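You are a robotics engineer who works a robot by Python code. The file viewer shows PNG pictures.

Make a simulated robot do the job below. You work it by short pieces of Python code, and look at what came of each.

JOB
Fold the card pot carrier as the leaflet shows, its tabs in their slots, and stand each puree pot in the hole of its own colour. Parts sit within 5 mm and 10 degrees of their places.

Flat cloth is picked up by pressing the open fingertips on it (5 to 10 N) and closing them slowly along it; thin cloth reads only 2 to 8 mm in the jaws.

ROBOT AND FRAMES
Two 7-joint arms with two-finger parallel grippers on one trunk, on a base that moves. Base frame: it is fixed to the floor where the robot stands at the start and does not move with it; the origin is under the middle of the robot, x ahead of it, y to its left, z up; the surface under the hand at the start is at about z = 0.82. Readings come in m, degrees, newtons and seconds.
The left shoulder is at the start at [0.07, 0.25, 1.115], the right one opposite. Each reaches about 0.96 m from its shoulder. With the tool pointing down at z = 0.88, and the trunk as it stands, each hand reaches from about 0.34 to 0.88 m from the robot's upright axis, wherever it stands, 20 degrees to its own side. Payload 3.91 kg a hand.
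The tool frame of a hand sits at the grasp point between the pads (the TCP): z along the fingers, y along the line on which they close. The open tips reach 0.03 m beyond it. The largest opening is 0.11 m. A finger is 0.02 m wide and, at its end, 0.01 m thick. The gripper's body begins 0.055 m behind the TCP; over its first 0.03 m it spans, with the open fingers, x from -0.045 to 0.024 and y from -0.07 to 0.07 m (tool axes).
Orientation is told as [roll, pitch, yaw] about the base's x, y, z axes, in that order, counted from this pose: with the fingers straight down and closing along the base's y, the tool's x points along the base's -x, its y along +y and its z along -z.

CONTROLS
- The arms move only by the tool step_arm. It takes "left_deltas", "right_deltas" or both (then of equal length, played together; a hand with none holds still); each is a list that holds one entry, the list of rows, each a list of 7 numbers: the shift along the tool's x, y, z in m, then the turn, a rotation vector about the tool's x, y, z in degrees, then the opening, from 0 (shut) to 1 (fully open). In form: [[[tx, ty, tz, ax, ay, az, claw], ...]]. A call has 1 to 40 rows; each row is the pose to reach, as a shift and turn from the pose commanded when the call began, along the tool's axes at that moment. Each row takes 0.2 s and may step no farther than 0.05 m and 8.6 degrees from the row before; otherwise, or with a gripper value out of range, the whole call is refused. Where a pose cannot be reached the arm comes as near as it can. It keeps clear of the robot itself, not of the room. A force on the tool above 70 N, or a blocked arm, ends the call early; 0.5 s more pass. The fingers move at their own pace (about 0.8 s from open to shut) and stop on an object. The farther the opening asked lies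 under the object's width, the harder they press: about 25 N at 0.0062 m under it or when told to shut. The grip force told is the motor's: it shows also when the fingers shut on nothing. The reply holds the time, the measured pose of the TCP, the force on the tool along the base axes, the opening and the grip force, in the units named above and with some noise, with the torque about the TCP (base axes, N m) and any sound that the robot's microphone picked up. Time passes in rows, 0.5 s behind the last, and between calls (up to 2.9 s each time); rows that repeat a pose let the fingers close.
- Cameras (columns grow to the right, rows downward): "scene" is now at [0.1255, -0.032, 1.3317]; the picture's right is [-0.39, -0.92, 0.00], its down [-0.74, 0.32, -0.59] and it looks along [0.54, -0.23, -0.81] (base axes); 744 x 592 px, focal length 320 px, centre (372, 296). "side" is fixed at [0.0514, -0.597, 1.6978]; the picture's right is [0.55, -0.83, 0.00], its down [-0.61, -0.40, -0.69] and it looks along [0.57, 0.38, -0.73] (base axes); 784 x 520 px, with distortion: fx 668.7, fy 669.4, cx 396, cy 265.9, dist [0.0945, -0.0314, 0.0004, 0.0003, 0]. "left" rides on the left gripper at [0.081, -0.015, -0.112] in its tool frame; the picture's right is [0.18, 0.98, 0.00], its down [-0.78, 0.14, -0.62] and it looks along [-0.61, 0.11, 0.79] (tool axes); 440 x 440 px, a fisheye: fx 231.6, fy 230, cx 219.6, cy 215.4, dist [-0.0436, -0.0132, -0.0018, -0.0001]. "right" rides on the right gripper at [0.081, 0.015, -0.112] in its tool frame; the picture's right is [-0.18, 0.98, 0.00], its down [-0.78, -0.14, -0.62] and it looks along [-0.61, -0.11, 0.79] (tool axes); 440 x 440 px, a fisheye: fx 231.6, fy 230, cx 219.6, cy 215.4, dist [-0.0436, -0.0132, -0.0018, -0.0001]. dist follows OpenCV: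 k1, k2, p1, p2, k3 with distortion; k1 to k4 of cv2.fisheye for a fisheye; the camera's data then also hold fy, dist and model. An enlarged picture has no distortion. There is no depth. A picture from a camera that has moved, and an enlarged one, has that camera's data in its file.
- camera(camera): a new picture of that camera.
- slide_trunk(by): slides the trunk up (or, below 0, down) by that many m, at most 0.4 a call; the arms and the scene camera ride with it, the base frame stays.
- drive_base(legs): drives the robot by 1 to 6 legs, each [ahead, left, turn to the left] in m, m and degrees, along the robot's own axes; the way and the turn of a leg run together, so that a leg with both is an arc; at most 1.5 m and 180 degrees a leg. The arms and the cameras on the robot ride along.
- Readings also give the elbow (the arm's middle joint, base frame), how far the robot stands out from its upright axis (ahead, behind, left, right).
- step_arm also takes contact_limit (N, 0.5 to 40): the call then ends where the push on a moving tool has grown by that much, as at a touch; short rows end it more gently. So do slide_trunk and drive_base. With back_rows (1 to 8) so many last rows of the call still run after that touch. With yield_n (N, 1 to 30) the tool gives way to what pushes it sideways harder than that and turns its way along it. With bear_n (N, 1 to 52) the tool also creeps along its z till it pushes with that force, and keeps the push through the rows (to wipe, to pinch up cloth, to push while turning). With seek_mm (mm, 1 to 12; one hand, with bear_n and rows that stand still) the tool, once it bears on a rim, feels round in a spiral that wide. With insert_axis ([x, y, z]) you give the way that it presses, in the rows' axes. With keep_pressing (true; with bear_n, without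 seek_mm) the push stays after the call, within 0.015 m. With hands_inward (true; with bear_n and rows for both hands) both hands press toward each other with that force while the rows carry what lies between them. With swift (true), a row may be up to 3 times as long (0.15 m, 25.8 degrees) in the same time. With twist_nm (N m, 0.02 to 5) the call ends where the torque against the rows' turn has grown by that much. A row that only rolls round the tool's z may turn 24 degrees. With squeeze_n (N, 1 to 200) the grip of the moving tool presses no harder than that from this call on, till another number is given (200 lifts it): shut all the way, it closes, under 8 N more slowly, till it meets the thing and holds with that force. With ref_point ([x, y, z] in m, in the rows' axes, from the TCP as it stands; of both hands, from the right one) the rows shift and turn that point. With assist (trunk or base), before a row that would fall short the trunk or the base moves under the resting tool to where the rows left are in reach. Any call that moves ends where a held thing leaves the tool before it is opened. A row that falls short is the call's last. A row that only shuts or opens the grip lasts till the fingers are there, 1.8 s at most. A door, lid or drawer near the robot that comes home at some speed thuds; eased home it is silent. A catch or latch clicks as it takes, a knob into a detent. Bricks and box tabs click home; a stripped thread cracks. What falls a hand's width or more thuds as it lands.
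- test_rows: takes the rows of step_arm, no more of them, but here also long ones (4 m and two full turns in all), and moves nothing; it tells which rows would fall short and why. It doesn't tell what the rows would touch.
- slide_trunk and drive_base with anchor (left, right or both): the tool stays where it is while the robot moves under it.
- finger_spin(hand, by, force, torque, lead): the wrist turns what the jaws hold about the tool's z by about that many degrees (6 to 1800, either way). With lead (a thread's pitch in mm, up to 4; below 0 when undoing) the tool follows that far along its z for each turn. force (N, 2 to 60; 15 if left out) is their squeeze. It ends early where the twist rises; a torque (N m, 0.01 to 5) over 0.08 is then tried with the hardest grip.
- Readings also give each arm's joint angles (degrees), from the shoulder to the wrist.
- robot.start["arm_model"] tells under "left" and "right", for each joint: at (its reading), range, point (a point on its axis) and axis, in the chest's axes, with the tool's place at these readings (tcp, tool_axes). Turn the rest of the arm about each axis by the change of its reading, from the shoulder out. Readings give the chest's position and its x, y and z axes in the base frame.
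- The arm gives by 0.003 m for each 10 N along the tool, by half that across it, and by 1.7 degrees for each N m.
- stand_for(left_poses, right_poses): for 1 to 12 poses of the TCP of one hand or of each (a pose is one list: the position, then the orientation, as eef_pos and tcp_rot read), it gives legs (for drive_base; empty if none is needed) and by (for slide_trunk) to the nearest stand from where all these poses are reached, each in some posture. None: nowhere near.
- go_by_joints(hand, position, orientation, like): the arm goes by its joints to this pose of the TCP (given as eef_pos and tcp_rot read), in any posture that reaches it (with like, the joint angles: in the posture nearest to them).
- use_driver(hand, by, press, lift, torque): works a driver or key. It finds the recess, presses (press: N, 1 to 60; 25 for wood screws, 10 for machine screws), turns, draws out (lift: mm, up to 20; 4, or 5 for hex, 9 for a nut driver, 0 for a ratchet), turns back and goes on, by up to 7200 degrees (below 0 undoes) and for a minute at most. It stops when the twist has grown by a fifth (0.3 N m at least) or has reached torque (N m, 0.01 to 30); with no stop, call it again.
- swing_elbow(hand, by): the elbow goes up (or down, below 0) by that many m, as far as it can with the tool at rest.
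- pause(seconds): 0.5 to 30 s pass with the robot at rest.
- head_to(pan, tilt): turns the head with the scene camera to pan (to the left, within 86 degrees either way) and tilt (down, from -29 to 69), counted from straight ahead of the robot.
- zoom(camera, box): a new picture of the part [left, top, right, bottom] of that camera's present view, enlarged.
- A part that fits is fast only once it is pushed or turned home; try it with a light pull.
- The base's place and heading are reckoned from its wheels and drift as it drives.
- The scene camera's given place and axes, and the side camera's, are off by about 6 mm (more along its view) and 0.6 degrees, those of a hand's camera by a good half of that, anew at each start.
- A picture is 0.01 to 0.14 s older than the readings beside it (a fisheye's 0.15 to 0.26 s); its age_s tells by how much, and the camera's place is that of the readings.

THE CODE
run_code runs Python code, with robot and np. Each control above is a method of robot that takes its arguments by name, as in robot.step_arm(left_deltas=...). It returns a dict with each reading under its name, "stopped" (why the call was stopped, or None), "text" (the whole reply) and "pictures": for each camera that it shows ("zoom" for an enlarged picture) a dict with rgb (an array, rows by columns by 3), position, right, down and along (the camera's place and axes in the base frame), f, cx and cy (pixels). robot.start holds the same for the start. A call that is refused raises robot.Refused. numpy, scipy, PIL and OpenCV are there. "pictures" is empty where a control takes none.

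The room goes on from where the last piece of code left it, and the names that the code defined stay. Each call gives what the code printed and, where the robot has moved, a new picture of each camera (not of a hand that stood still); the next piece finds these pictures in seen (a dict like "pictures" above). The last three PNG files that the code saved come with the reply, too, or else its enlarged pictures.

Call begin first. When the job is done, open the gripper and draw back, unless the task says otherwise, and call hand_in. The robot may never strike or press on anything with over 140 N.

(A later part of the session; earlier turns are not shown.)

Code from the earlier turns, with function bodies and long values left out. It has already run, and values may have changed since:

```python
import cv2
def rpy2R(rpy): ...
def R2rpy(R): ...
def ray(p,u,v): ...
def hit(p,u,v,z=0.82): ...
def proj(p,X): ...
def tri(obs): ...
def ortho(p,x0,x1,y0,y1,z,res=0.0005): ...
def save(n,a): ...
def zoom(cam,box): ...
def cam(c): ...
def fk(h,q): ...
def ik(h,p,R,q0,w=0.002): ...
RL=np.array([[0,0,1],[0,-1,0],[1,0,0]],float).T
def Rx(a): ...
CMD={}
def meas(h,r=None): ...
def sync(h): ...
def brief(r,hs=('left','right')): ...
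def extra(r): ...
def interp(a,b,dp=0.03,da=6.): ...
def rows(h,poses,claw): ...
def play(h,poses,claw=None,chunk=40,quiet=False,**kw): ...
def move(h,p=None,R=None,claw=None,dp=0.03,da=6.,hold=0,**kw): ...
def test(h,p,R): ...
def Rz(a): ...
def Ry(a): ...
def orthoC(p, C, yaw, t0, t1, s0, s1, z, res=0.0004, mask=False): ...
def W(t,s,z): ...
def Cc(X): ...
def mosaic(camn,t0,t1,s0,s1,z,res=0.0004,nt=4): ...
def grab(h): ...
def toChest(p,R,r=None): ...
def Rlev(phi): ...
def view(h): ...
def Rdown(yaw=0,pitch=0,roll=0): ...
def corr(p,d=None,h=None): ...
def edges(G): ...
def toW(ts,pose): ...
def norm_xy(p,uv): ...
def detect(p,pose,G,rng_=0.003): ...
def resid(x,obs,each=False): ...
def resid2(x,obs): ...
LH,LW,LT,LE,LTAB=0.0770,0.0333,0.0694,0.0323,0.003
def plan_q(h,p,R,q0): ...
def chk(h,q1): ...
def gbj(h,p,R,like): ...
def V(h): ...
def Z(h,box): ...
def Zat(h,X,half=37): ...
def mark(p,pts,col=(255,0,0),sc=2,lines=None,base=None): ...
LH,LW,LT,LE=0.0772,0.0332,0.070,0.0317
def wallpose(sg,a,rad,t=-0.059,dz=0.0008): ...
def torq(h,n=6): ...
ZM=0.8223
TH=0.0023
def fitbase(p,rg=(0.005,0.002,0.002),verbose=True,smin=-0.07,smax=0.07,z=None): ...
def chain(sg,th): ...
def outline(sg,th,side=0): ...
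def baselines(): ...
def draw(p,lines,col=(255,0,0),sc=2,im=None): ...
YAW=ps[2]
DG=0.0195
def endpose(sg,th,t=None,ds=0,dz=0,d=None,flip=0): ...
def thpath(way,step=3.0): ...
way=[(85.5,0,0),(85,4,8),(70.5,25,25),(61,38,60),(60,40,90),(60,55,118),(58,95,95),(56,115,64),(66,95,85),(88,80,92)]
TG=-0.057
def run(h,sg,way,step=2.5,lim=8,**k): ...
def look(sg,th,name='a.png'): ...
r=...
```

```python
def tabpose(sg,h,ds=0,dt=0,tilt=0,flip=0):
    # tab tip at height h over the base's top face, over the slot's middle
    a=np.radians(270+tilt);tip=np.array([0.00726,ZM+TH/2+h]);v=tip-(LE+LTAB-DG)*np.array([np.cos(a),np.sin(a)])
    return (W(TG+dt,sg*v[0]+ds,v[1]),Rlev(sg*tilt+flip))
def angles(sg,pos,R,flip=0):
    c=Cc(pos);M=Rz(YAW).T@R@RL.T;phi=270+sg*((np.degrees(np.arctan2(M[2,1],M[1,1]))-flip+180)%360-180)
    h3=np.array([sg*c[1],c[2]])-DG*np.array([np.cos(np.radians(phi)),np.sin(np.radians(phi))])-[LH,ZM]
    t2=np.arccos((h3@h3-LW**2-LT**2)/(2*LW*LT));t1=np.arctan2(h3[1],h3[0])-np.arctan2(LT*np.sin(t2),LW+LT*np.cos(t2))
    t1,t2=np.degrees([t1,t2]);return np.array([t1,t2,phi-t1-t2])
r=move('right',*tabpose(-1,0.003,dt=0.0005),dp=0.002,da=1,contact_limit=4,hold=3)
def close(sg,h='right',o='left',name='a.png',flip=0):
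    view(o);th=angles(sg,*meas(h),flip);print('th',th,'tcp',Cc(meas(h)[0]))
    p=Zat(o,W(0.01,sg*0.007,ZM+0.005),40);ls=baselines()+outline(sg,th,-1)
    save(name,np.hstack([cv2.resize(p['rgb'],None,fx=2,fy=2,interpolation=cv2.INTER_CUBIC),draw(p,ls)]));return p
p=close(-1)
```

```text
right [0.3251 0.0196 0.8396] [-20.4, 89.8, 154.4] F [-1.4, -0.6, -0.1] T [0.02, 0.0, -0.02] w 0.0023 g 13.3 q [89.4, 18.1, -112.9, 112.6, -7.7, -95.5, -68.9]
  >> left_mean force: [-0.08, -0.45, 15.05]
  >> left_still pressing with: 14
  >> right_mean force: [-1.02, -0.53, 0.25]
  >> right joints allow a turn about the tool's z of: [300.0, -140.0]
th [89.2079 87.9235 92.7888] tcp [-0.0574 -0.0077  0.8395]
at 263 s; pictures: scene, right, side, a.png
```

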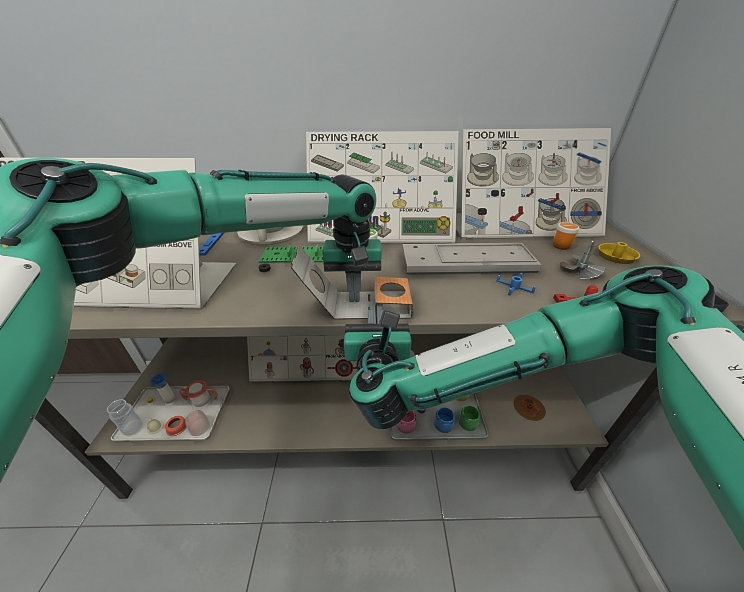

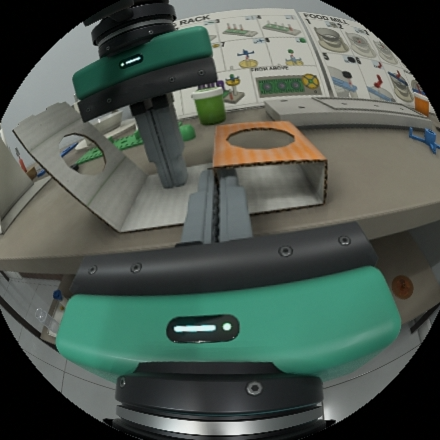

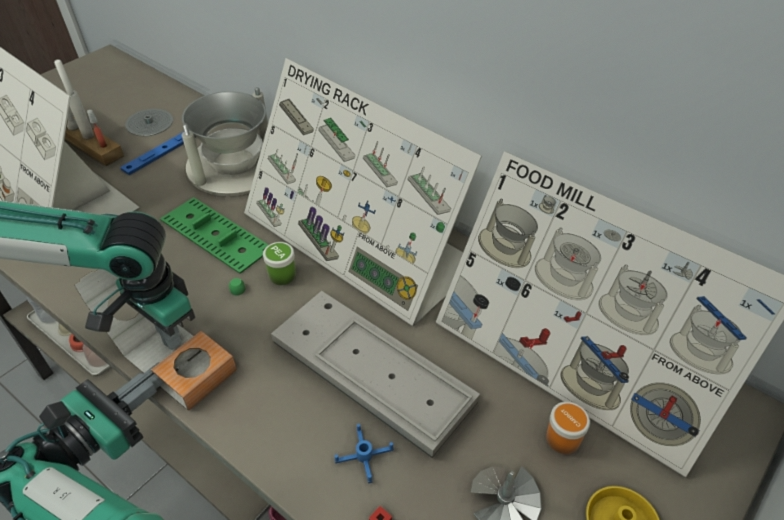

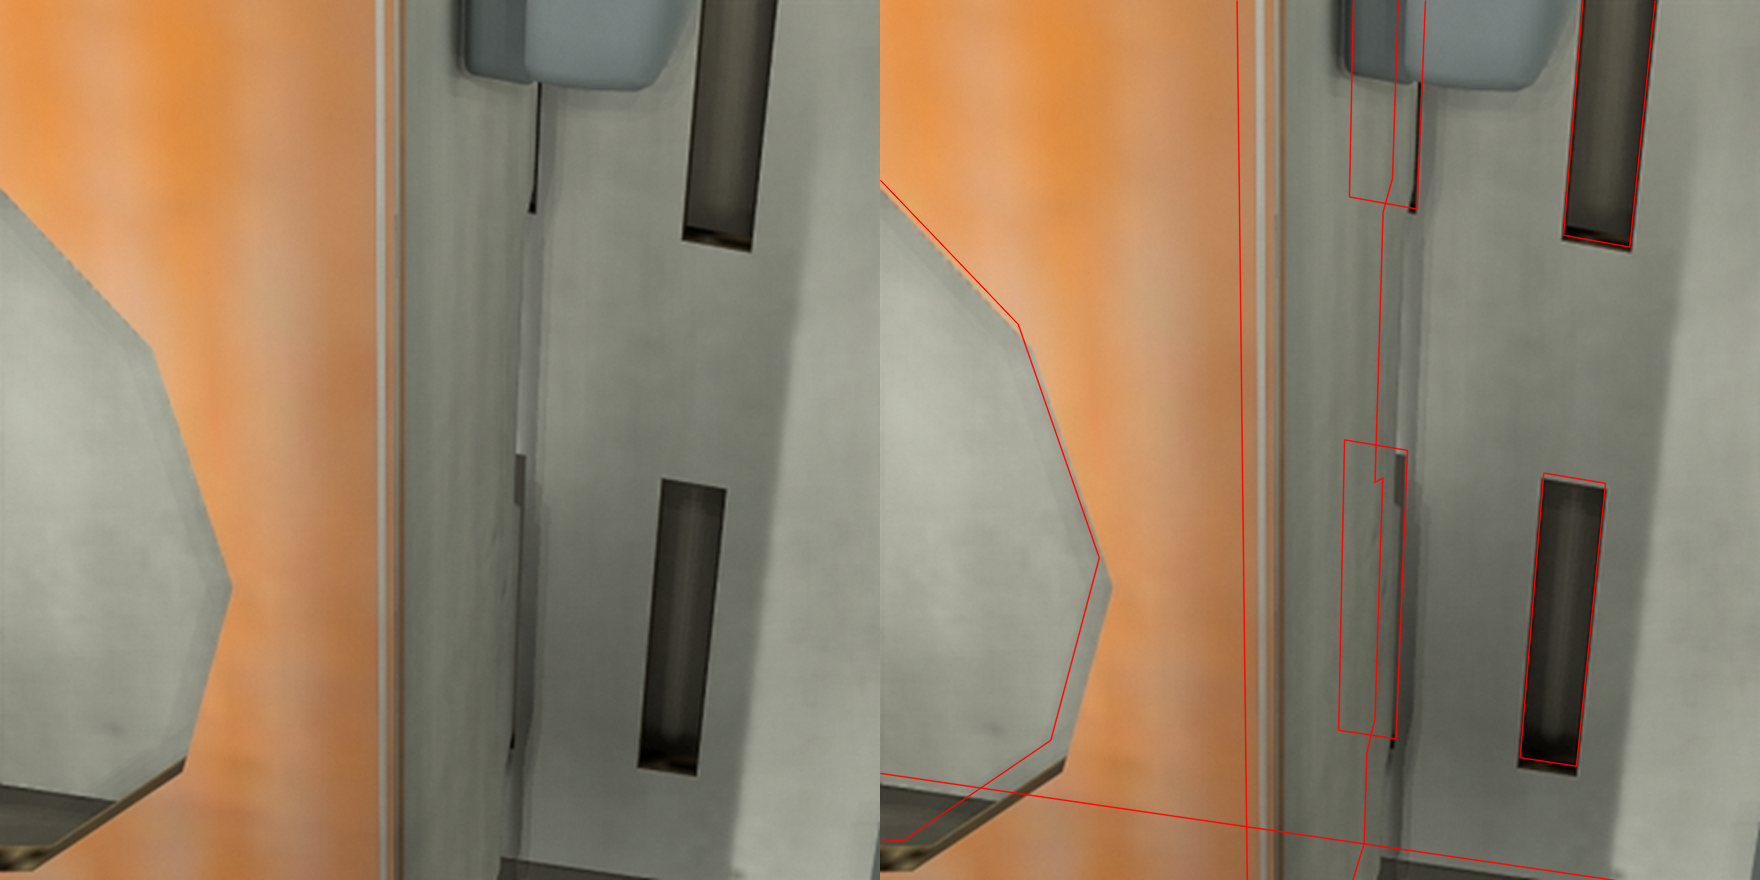

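```python
r=move('right',*tabpose(-1,0.0,ds=-0.0014,dt=0.0003),dp=0.001,da=1,contact_limit=4,hold=3)
p=close(-1)
```

```text
right [0.3257 0.0179 0.8392] [-20.2, 89.8, 154.7] F [0.4, 0.8, 0.6] T [-0.02, -0.03, 0.0] w 0.0023 g 13.2 q [89.1, 18.1, -113.1, 112.5, -8.0, -95.4, -68.7]
  >> left_mean force: [0.0, -0.76, 14.76]
  >> left_still pressing with: 14
  >> right_mean force: [-1.18, -0.18, -0.11]
  >> right joints allow a turn about the tool's z of: [300.0, -140.0]
th [86.1678 91.1513 92.5739] tcp [-0.0566 -0.0095  0.8392]
at 266 s; pictures: scene, side, a.png
```

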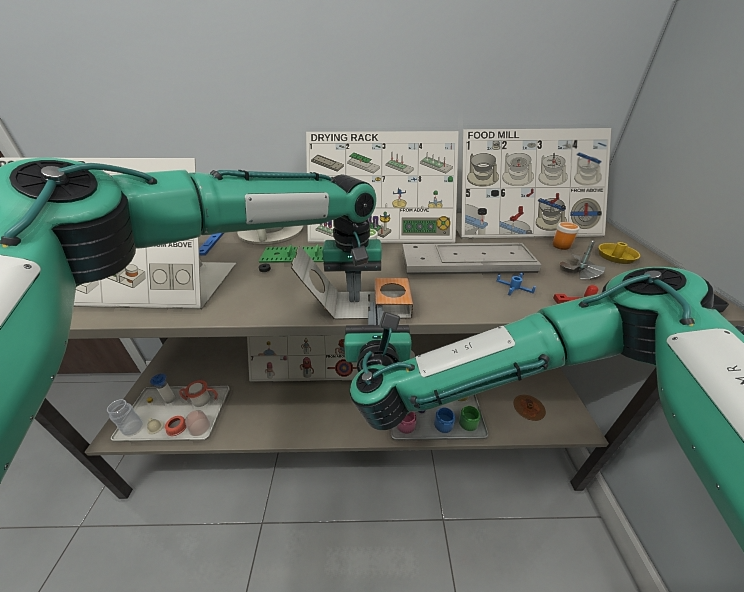

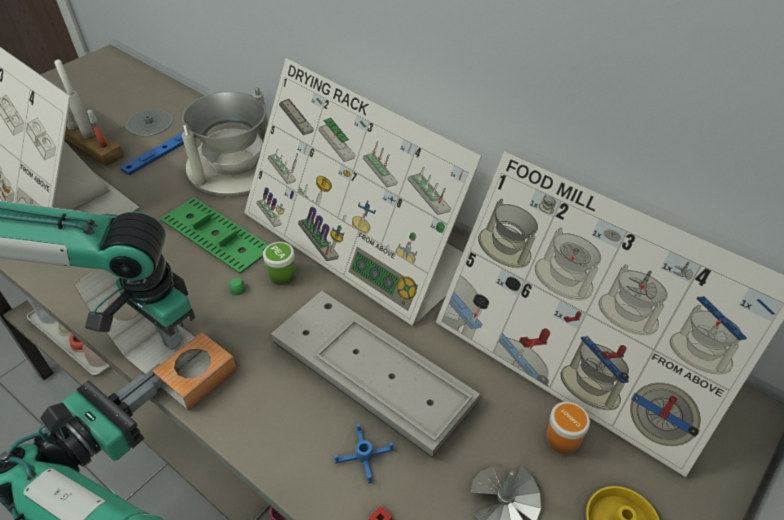

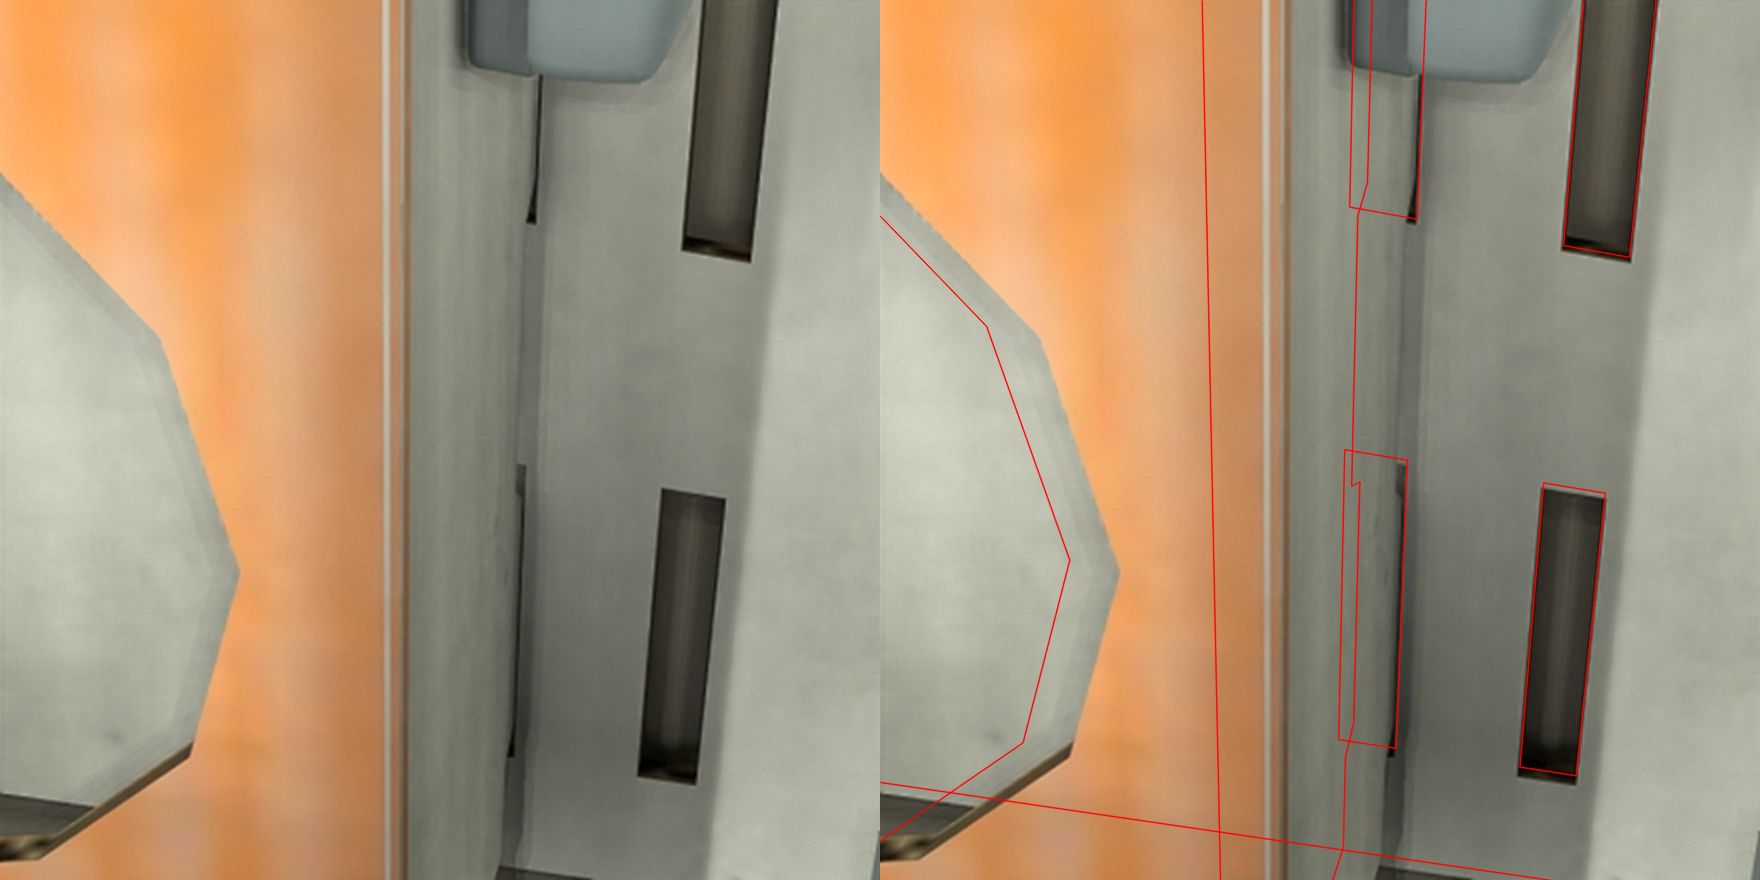

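```python
def nudge(h,dt=0,ds=0,dz=0,lim=4,hold=3,dp=0.0007):
    return move(h,CMD[h][0]+Rz(YAW)@np.array([dt,ds,dz])/1000,dp=dp,contact_limit=lim,hold=hold)
r=nudge('right',ds=-1.1)
p=close(-1)
```

```text
right [0.3246 0.0179 0.8379] [-16.2, 89.9, 158.5] F [-1.7, 0.4, -0.6] T [0.02, 0.03, -0.04] w 0.0023 g 12.8 q [89.1, 18.3, -113.1, 112.6, -8.1, -95.4, -68.7]
  >> left_mean force: [-0.66, -1.03, 14.62]
  >> left_still pressing with: 14
  >> right_mean force: [-1.21, 0.04, -0.13]
  >> right joints allow a turn about the tool's z of: [300.0, -140.0]
th [85.9763 92.4013 91.5938] tcp [-0.0576 -0.0095  0.8379]
at 268 s; pictures: scene, right, side, a.png
```

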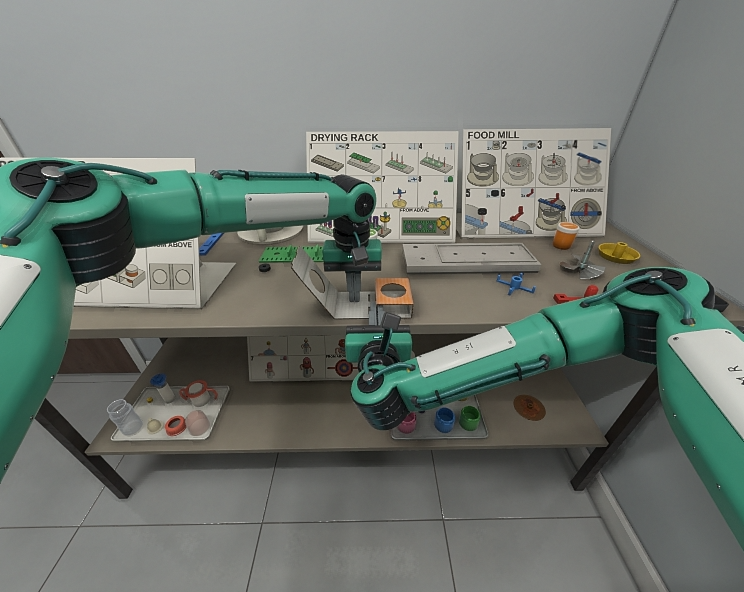

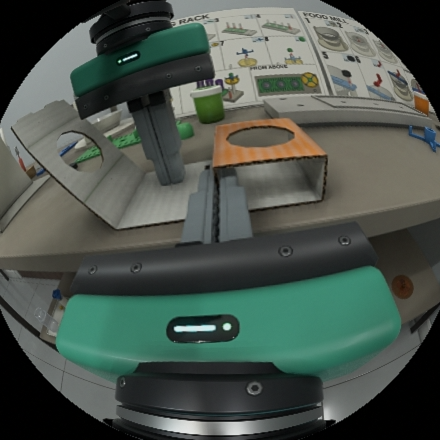

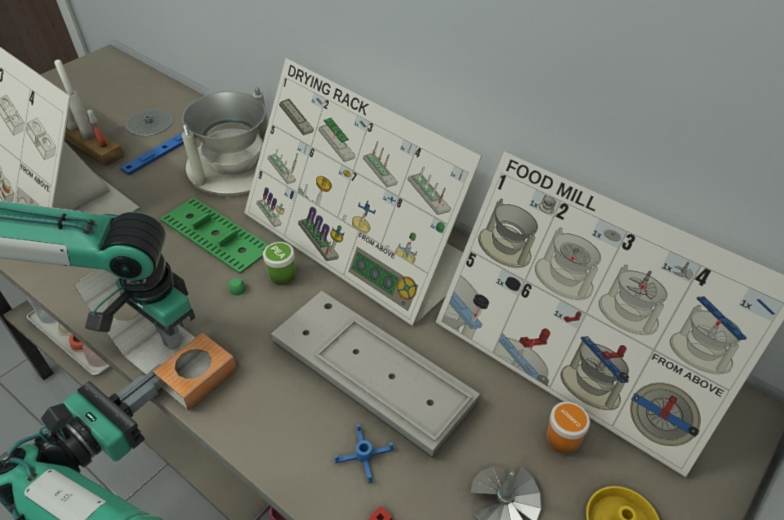

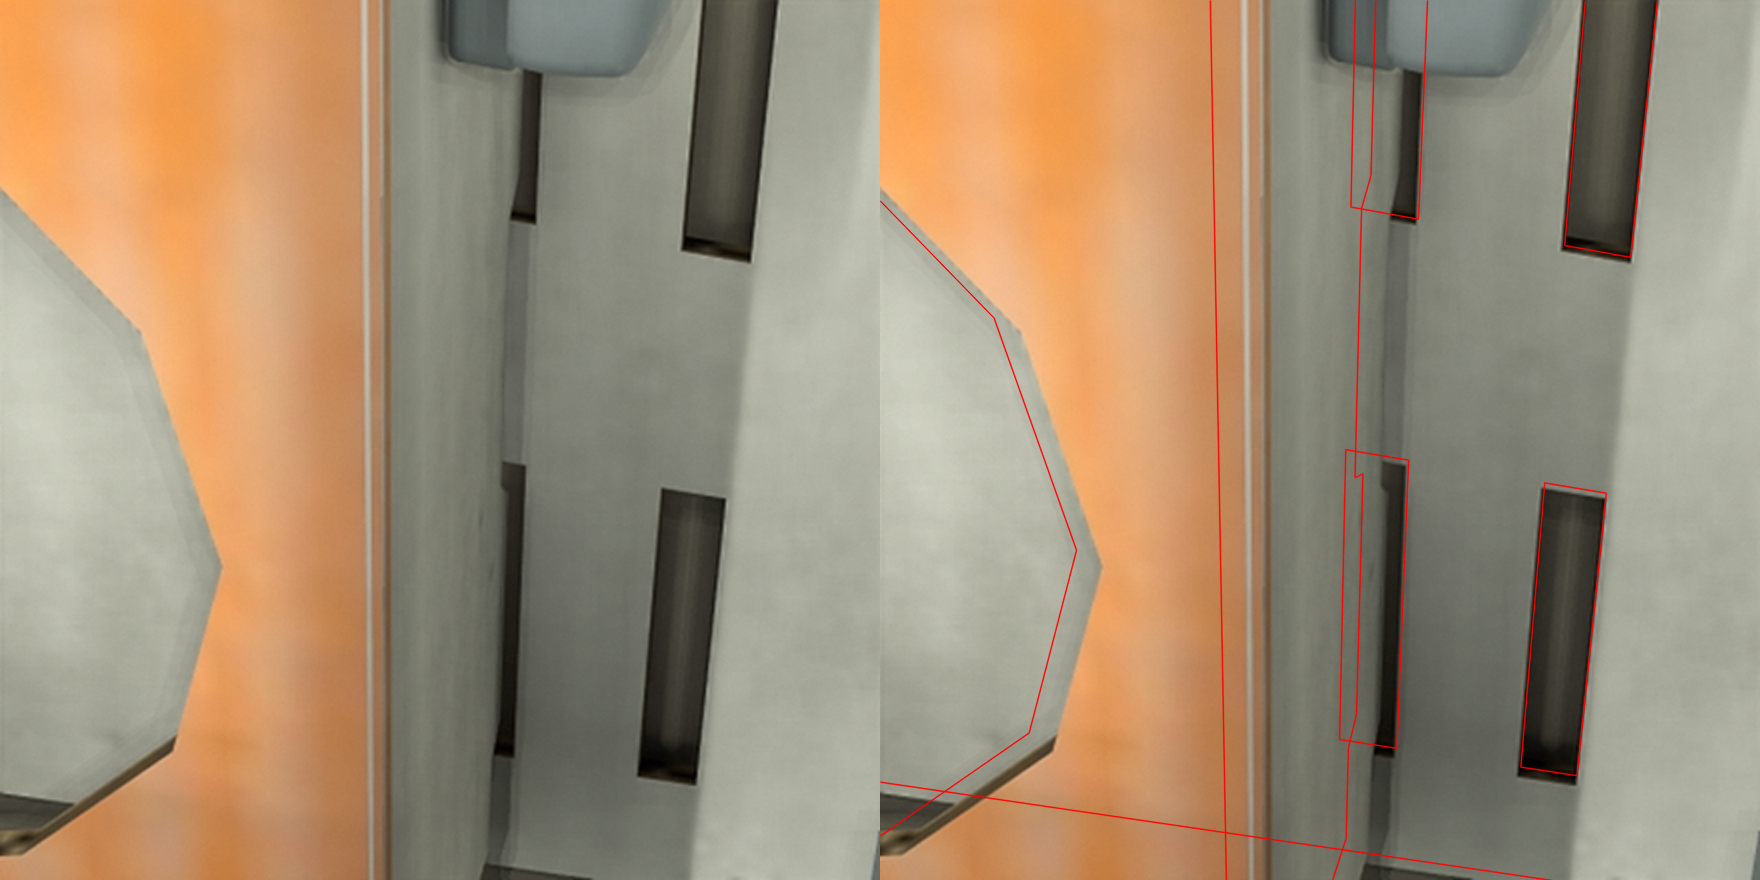

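```python
r=nudge('right',ds=0.15,dz=-4.5,lim=8,dp=0.0005)
p=close(-1)
```

```text
right [0.3258 0.0184 0.8365] [60.3, 89.7, -124.7] F [2.0, 1.3, 4.6] T [-0.21, 0.05, -0.02] w 0.0024 g 13.8 q [89.0, 18.2, -113.3, 112.4, -8.4, -95.4, -68.8]
  >> left_mean force: [-0.54, -0.91, 15.07]
  >> left_still pressing with: 14
  >> right_mean force: [1.51, 0.89, 4.1]
  >> right joints allow a turn about the tool's z of: [310.0, -140.0]
  >> heard: click, click
th [87.1312 92.4256 90.7032] tcp [-0.0566 -0.009   0.8365]
at 271 s; pictures: scene, right, side, a.png
```

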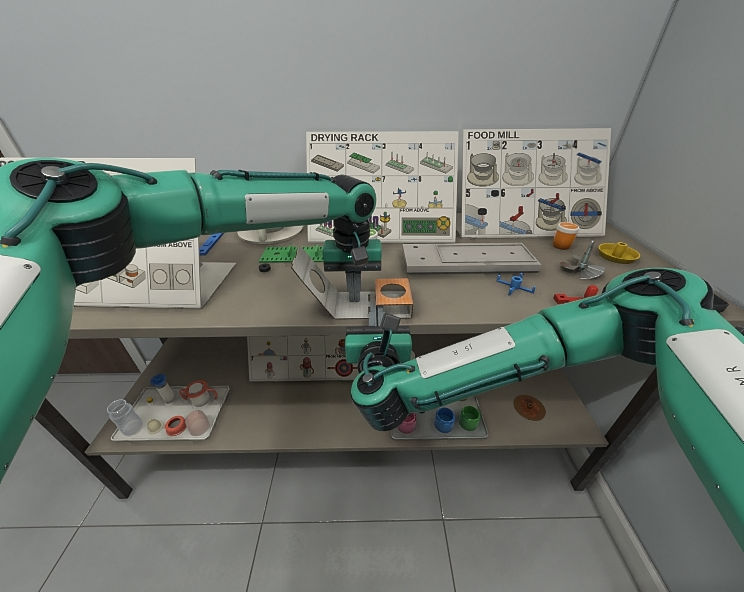

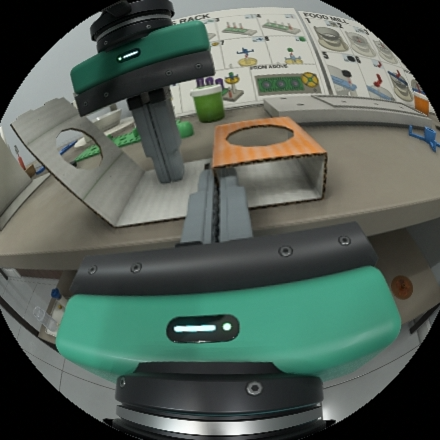

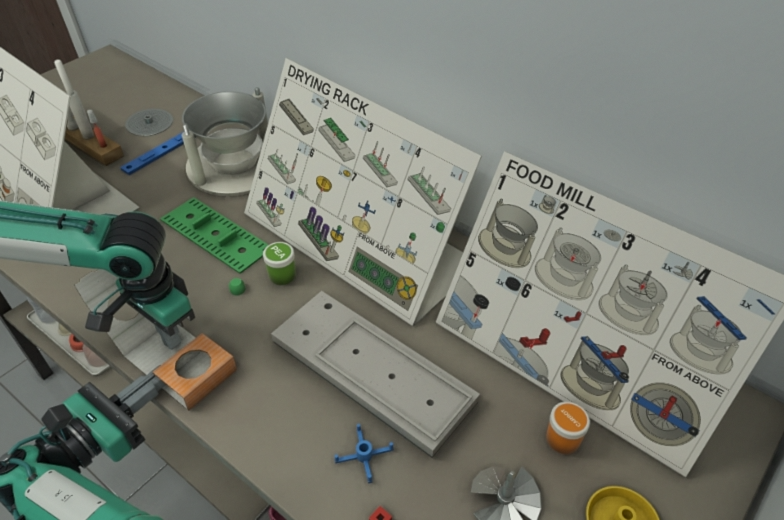

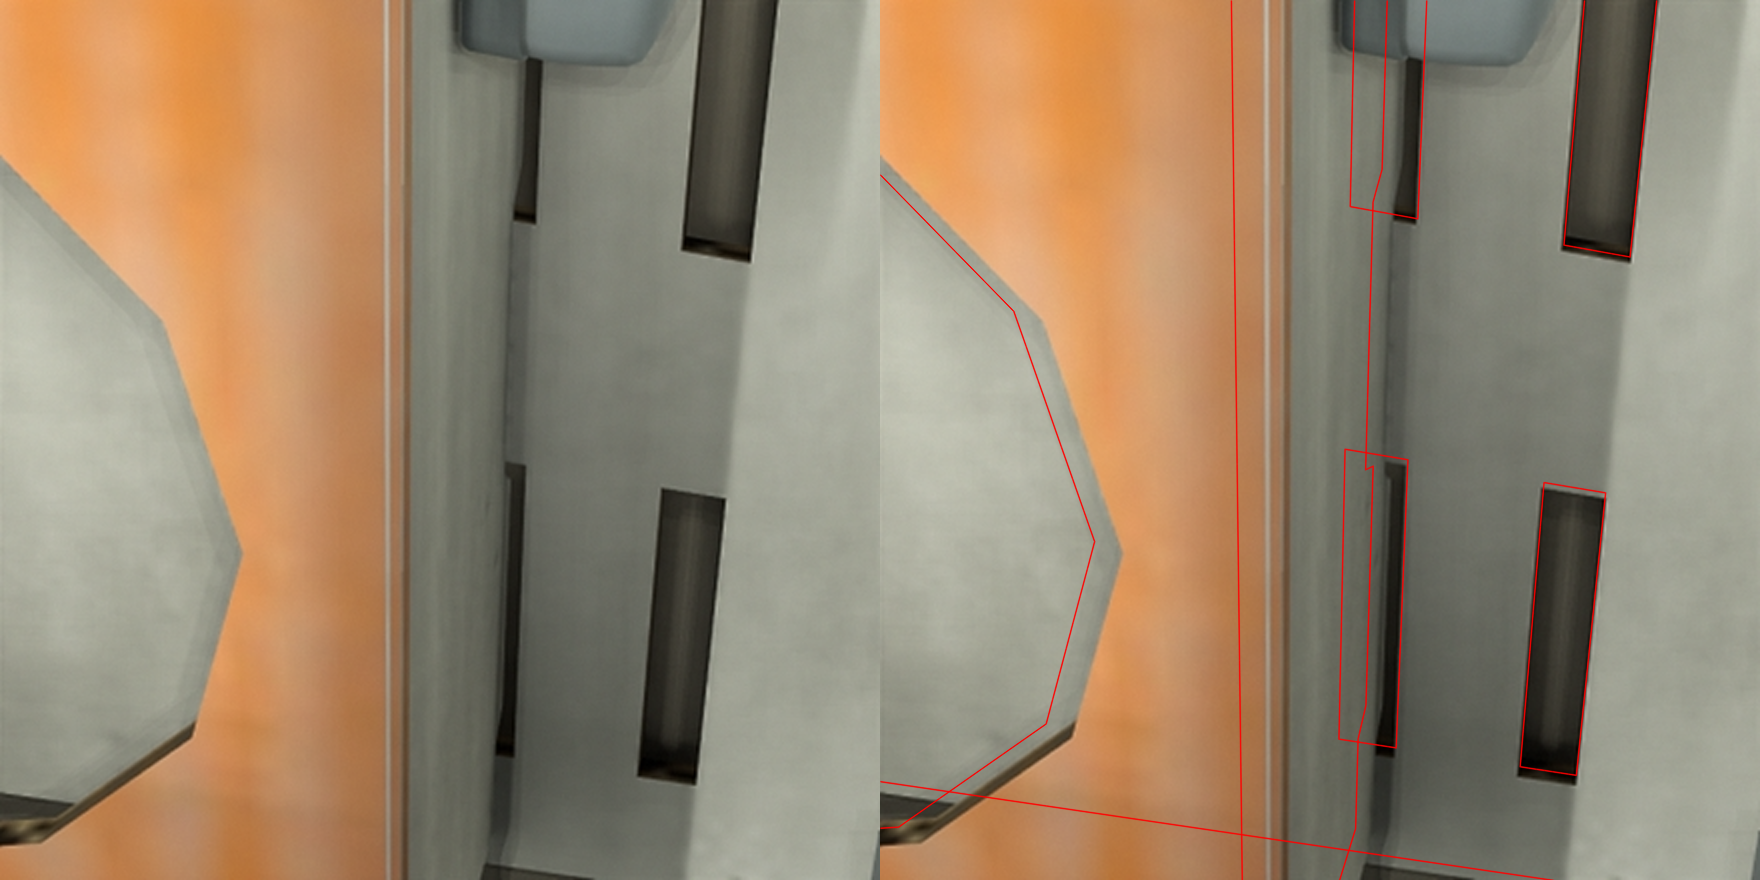

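```python
r=nudge('right',dz=1.5,lim=8)
r=nudge('right',dz=1.5,lim=4)
p=close(-1,name='b.png')
r=nudge('right',dz=-1.5,lim=8)
r=move('right',claw=0.09,hold=4)
r=nudge('right',dt=-45,dp=0.005,hold=1)
r=move('right',claw=0.3,hold=3,quiet=True)
p=Zat('right',W(-0.04,-0.03,0.84),55);save('a.png',np.hstack([cv2.resize(p['rgb'],None,fx=2,fy=2,interpolation=cv2.INTER_CUBIC),draw(p,baselines()+outline(-1,(90,90,90)))]))
```

```text
right [0.3257 0.0184 0.8365] [58.6, 89.7, -126.5] F [3.0, 0.5, 1.9] T [-0.18, -0.06, -0.01] w 0.0024 g 13.1 q [89.0, 18.2, -113.3, 112.5, -8.4, -95.4, -68.8]
  >> left_mean force: [-0.47, -0.4, 13.8]
  >> left_still pressing with: 14
  >> right_mean force: [1.95, 0.64, 2.38]
  >> right joints allow a turn about the tool's z of: [300.0, -140.0]
right [0.326  0.017  0.8363] [6.7, 89.9, -178.4] F [-1.2, 0.9, 0.2] T [-0.05, -0.01, -0.01] w 0.0024 g 12.8 q [89.0, 18.3, -113.2, 112.6, -8.3, -95.4, -68.7]
  >> left_mean force: [-0.32, -0.74, 12.99]
  >> left_still pressing with: 14
  >> right_mean force: [-1.39, 0.26, -0.02]
  >> right joints allow a turn about the tool's z of: [300.0, -140.0]
th [84.4578 95.0878 90.4868] tcp [-0.0561 -0.0104  0.8364]
right [0.3261 0.017  0.836 ] [35.5, 89.8, -149.6] F [-1.1, 0.8, 2.6] T [-0.1, 0.02, 0.02] w 0.0024 g 13.2 q [89.0, 18.3, -113.2, 112.5, -8.4, -95.3, -68.8]
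  >> left_mean force: [0.5, -1.13, 14.06]
  >> left_still pressing with: 14
  >> right_mean force: [-1.15, 0.7, 3.46]
  >> right joints allow a turn about the tool's z of: [300.0, -140.0]
right [0.3253 0.0169 0.8352] [27.0, 89.8, -158.1] F [0.1, -0.6, -0.1] T [0.02, 0.02, -0.04] w 0.0103 g 0.0 q [88.9, 18.3, -113.3, 112.5, -8.5, -95.4, -68.7]
  >> left_mean force: [-0.55, -0.39, 14.1]
  >> left_still pressing with: 14
  >> right_mean force: [-0.21, 0.28, 1.14]
  >> right joints allow a turn about the tool's z of: [300.0, -140.0]
right [0.2802 0.0211 0.8356] [22.9, 89.9, -162.2] F [-0.2, -0.3, 0.0] T [-0.01, -0.02, -0.02] w 0.0103 g 0.1 q [87.8, 18.0, -113.5, 119.0, -9.6, -102.4, -69.7]
  >> left_still pressing with: 14
  >> right joints allow a turn about the tool's z of: [320.0, -140.0]
at 282 s; pictures: scene, right, side, b.png, a.png
```

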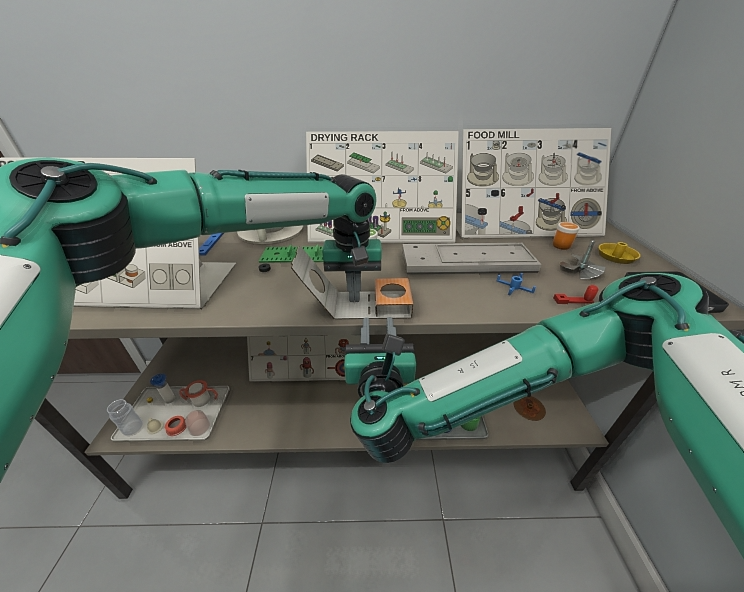

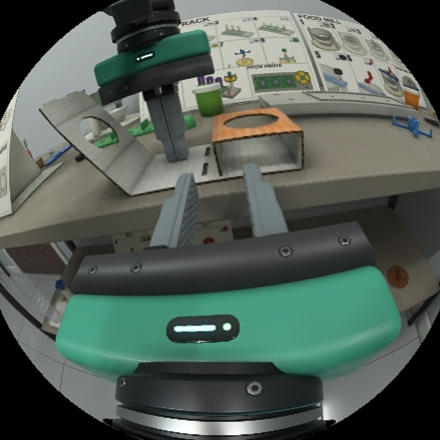

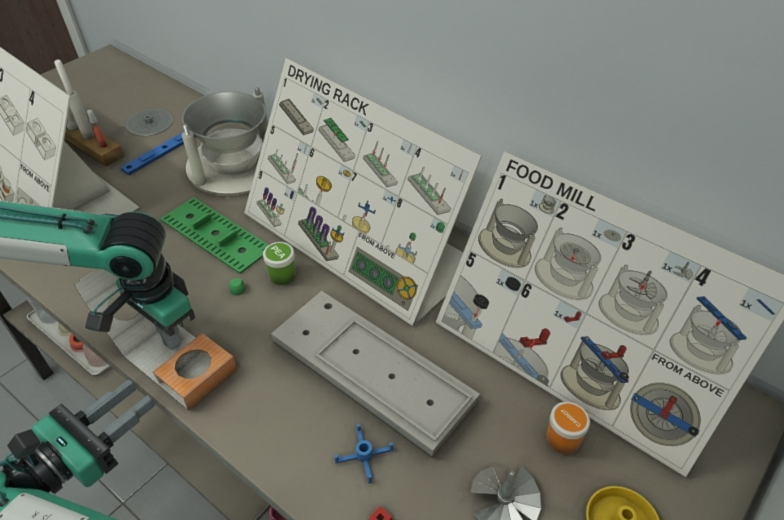

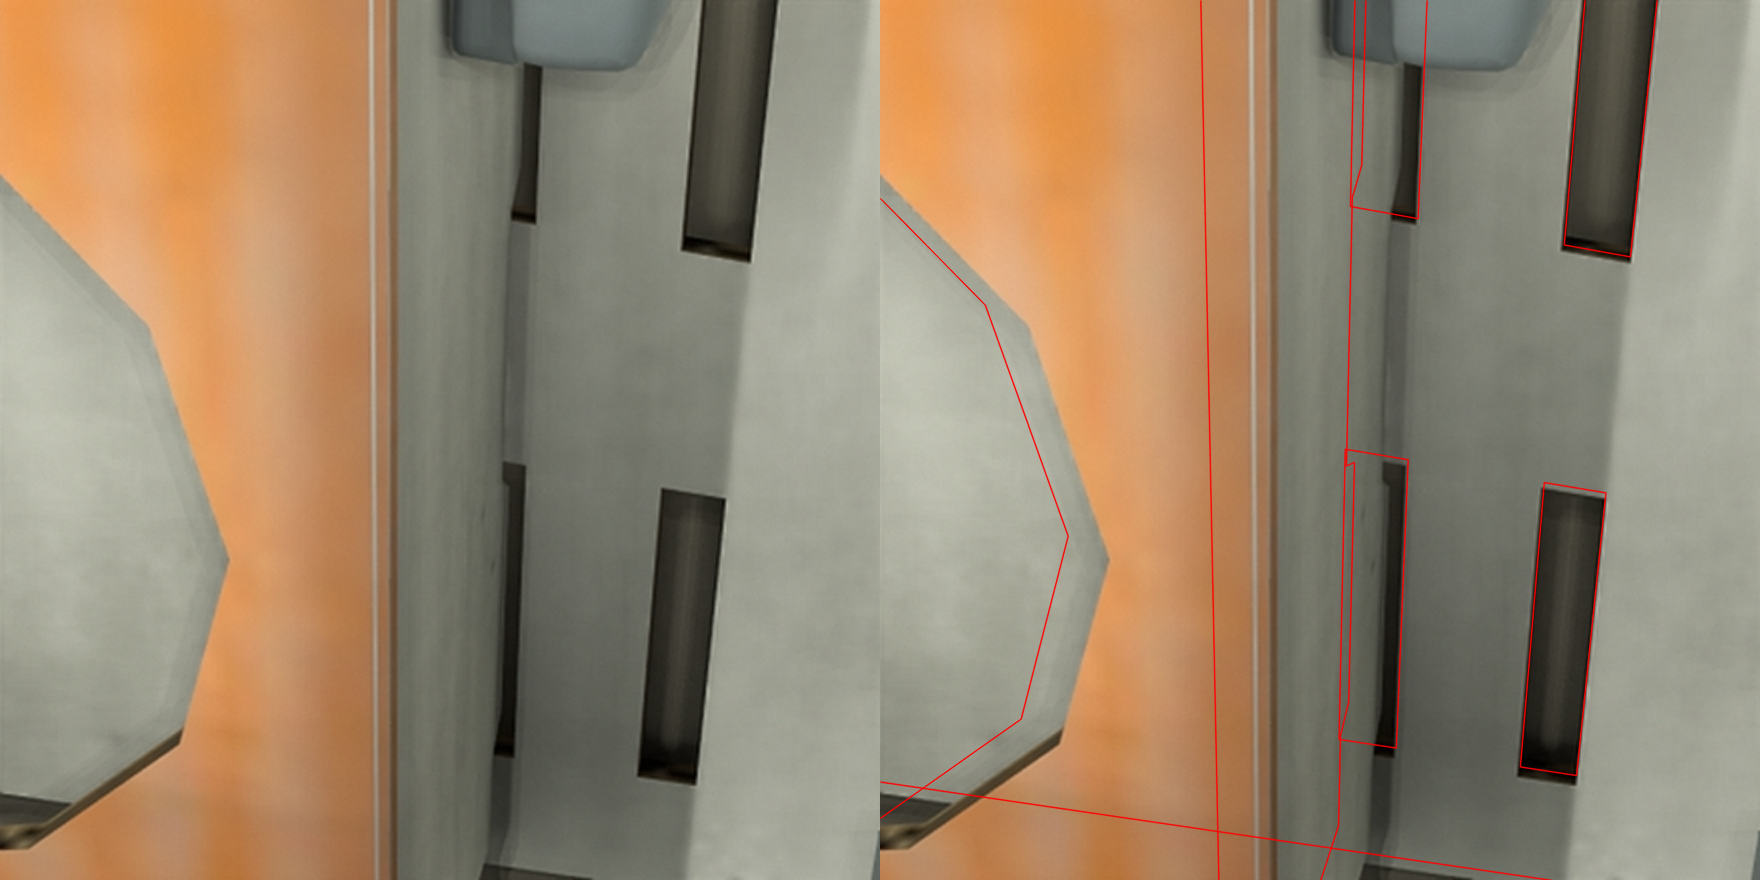

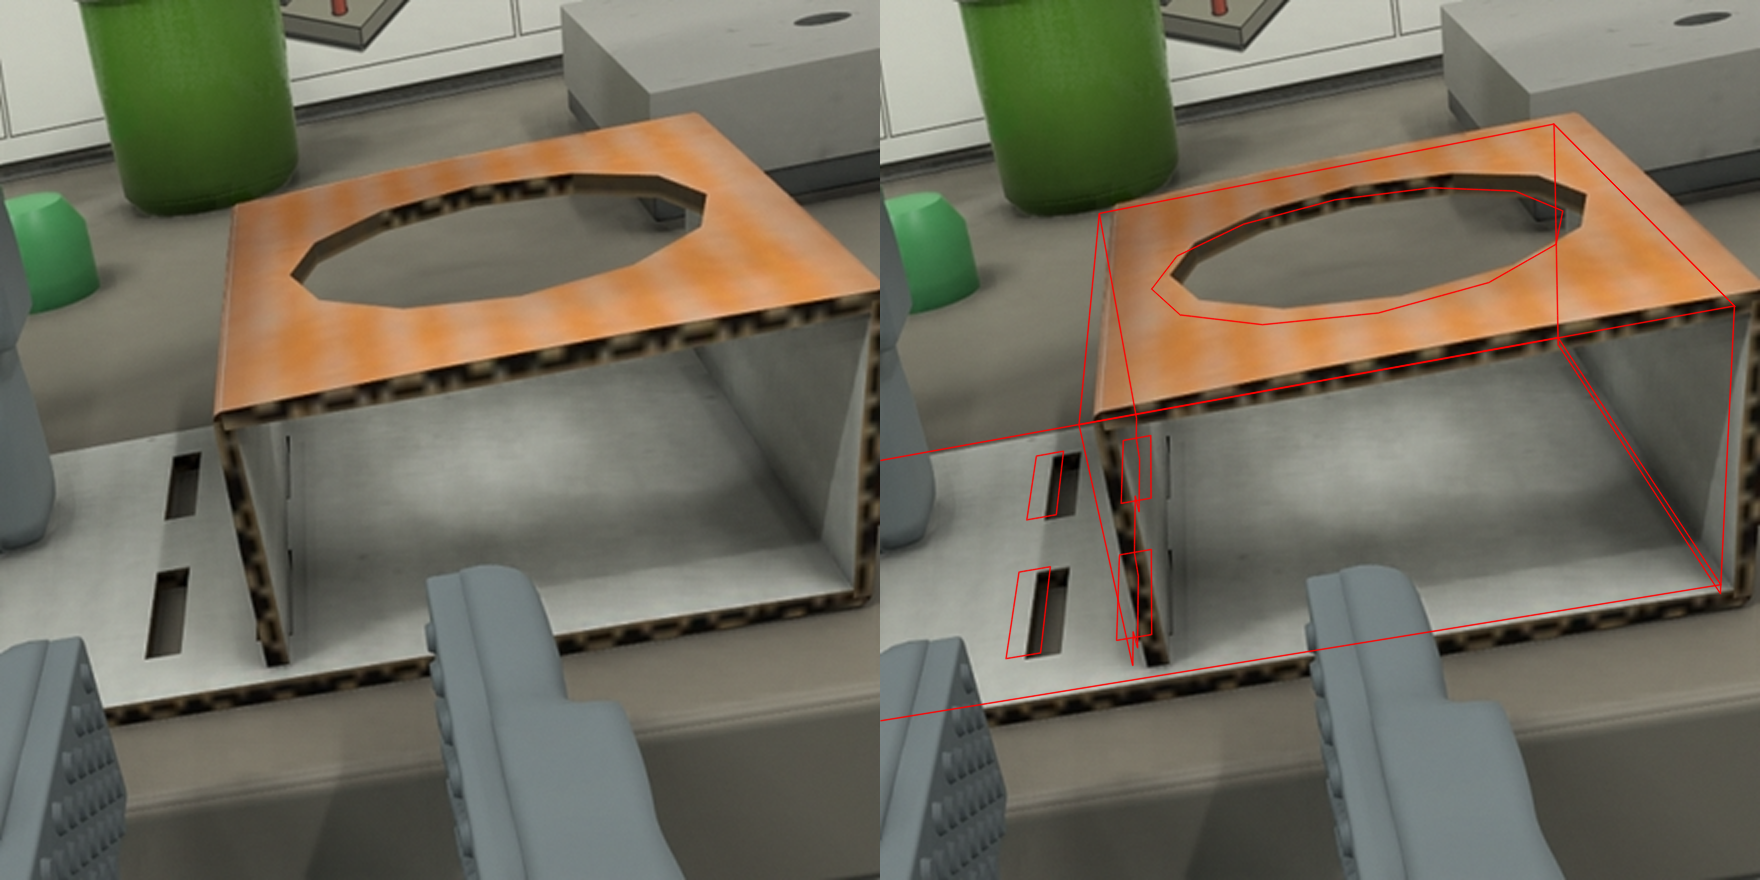

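```python
r=move('right',W(-0.14,-0.20,0.92),Rlev(0),quiet=True)
r=move('right',W(-0.14,-0.22,0.96),Rlev(90),quiet=True)
r=move('right',W(-0.14,-0.22,0.98),Rlev(180))
r=move('left',meas('left')[0]+[0,0,0.01],dp=0.003,quiet=True)
sync('left')
r=move('left',W(0.015,0.036,1.01),Rdown(),dp=0.02)
r=move('left',W(-0.15,0.14,1.01),Rdown(),quiet=True)
test('left',W(-0.15,0.14,0.97),Rlev(180))
test('right',W(-0.14,-0.22,1.0),Rdown())
```

```text
right [ 0.2243 -0.1841  0.9803] [30.3, -89.9, -35.3] F [0.3, -0.6, -0.1] T [0.03, -0.01, 0.0] w 0.0332 g 0.0 q [69.8, 59.0, -70.0, 142.3, -2.8, -80.5, 80.2]
  >> left_still pressing with: 14
  >> right joints allow a turn about the tool's z of: [180.0, -300.0]
left [0.402  0.0568 1.0096] [-0.2, 0.0, -5.0] F [0.3, 0.2, -0.3] T [0.0, 0.04, 0.01] w 0.0001 g 0.1 q [117.6, 7.9, -108.9, 57.1, 120.7, -93.1, 46.3]
  >> left joints allow a turn about the tool's z of: [220.0, -140.0]
every row is in reach
every row is in reach
at 296 s; pictures: scene, right, left, side
```

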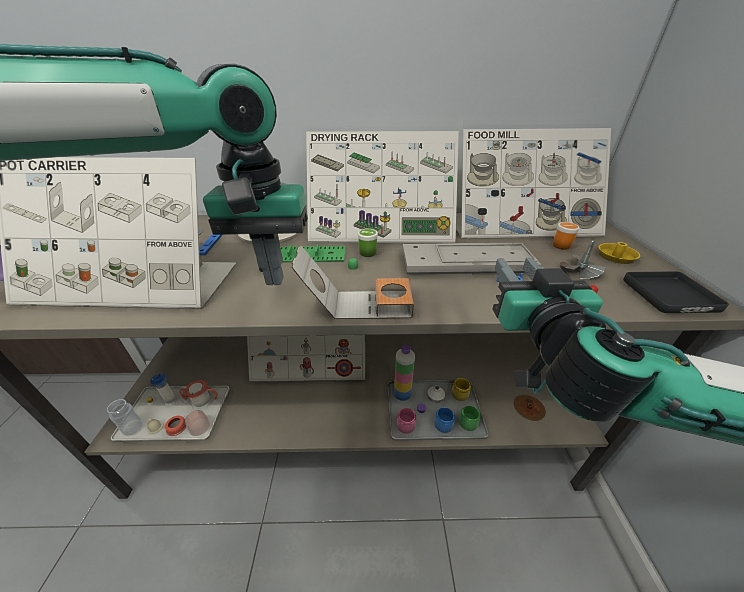

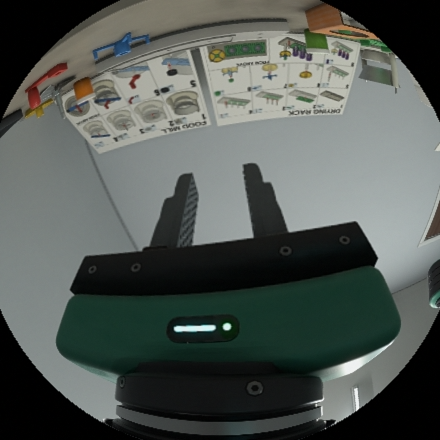

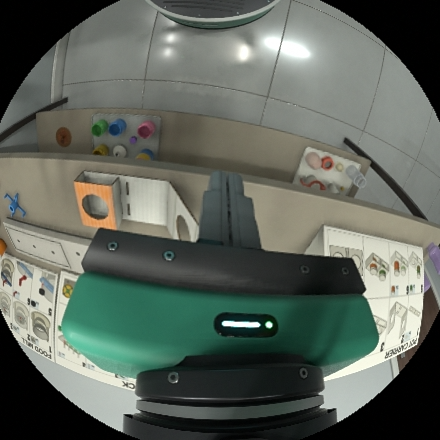

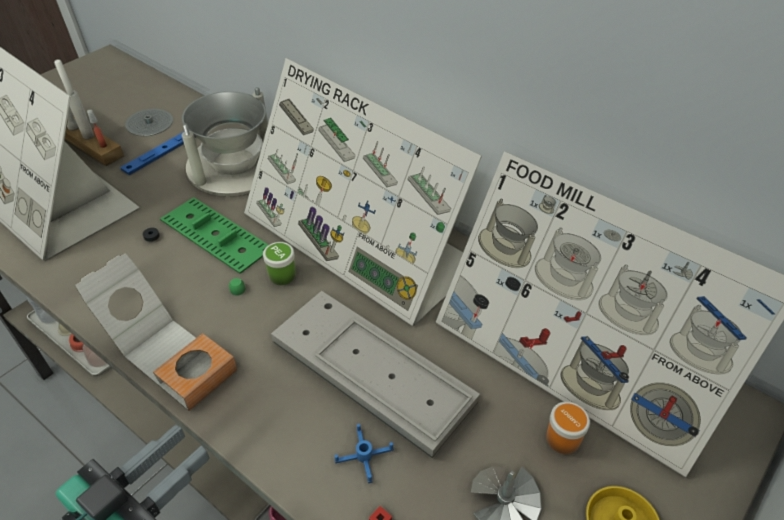

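```python
r=move('right',W(-0.14,-0.22,1.0),Rdown(),claw=0.0);print(r['right_elbow'],r['stands out'])
r=move('left',W(-0.15,0.14,0.97),Rlev(180),claw=0.2);print(r['left_elbow'])
r=move('right',W(0.01,-0.06,1.0),Rdown(),quiet=True)
r=move('right',W(0.01,-0.045,0.92),Rdown(),hold=2)
pr=view('right');ps=fitbase(pr,smin=0.0,smax=0.07)
ls=baselines()+outline(-1,(90,90,90),-1)+outline(1,(61,0,0))
save('a.png',draw(corr(pr),ls,sc=3)[:800])
```

```text
right [ 0.2241 -0.1838  1.0004] [0.0, -0.1, -5.0] F [0.3, -0.5, -0.7] T [0.02, -0.04, 0.0] w 0.0001 g 19.3 q [106.9, 45.1, -82.0, 102.0, 106.2, -106.7, 59.3]
  >> right joints allow a turn about the tool's z of: [120.0, -230.0]
[0.0002, -0.4597, 1.0806] [0.603, 0.29, 0.536, 0.596]
left [0.2458 0.1742 0.9689] [-108.8, -89.7, 104.0] F [0.2, 0.3, -0.5] T [0.01, 0.01, -0.02] w 0.0219 g 0.2 q [124.5, 29.9, -129.7, 141.1, 10.2, -98.2, 125.9]
  >> left joints allow a turn about the tool's z of: [320.0, -160.0]
[0.1086, 0.4911, 1.1819]
right [ 0.3882 -0.0234  0.9198] [0.0, -0.1, -5.0] F [1.3, 0.6, -0.2] T [0.01, -0.02, 0.0] w 0.0001 g 19.2 q [102.2, 14.1, -91.6, 66.6, 100.1, -95.9, 52.1]
  >> left_mean force: [-0.11, -0.01, -0.14]
  >> right_mean force: [-0.05, 0.11, -0.33]
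  >> right joints allow a turn about the tool's z of: [120.0, -220.0]
base [ 0.3835  0.0204 -5.2251  0.825 ] rel [ 0.7118 -1.837 ] n 56 res 0.17389969786693632
at 308 s; pictures: scene, right, left, side, a.png
```

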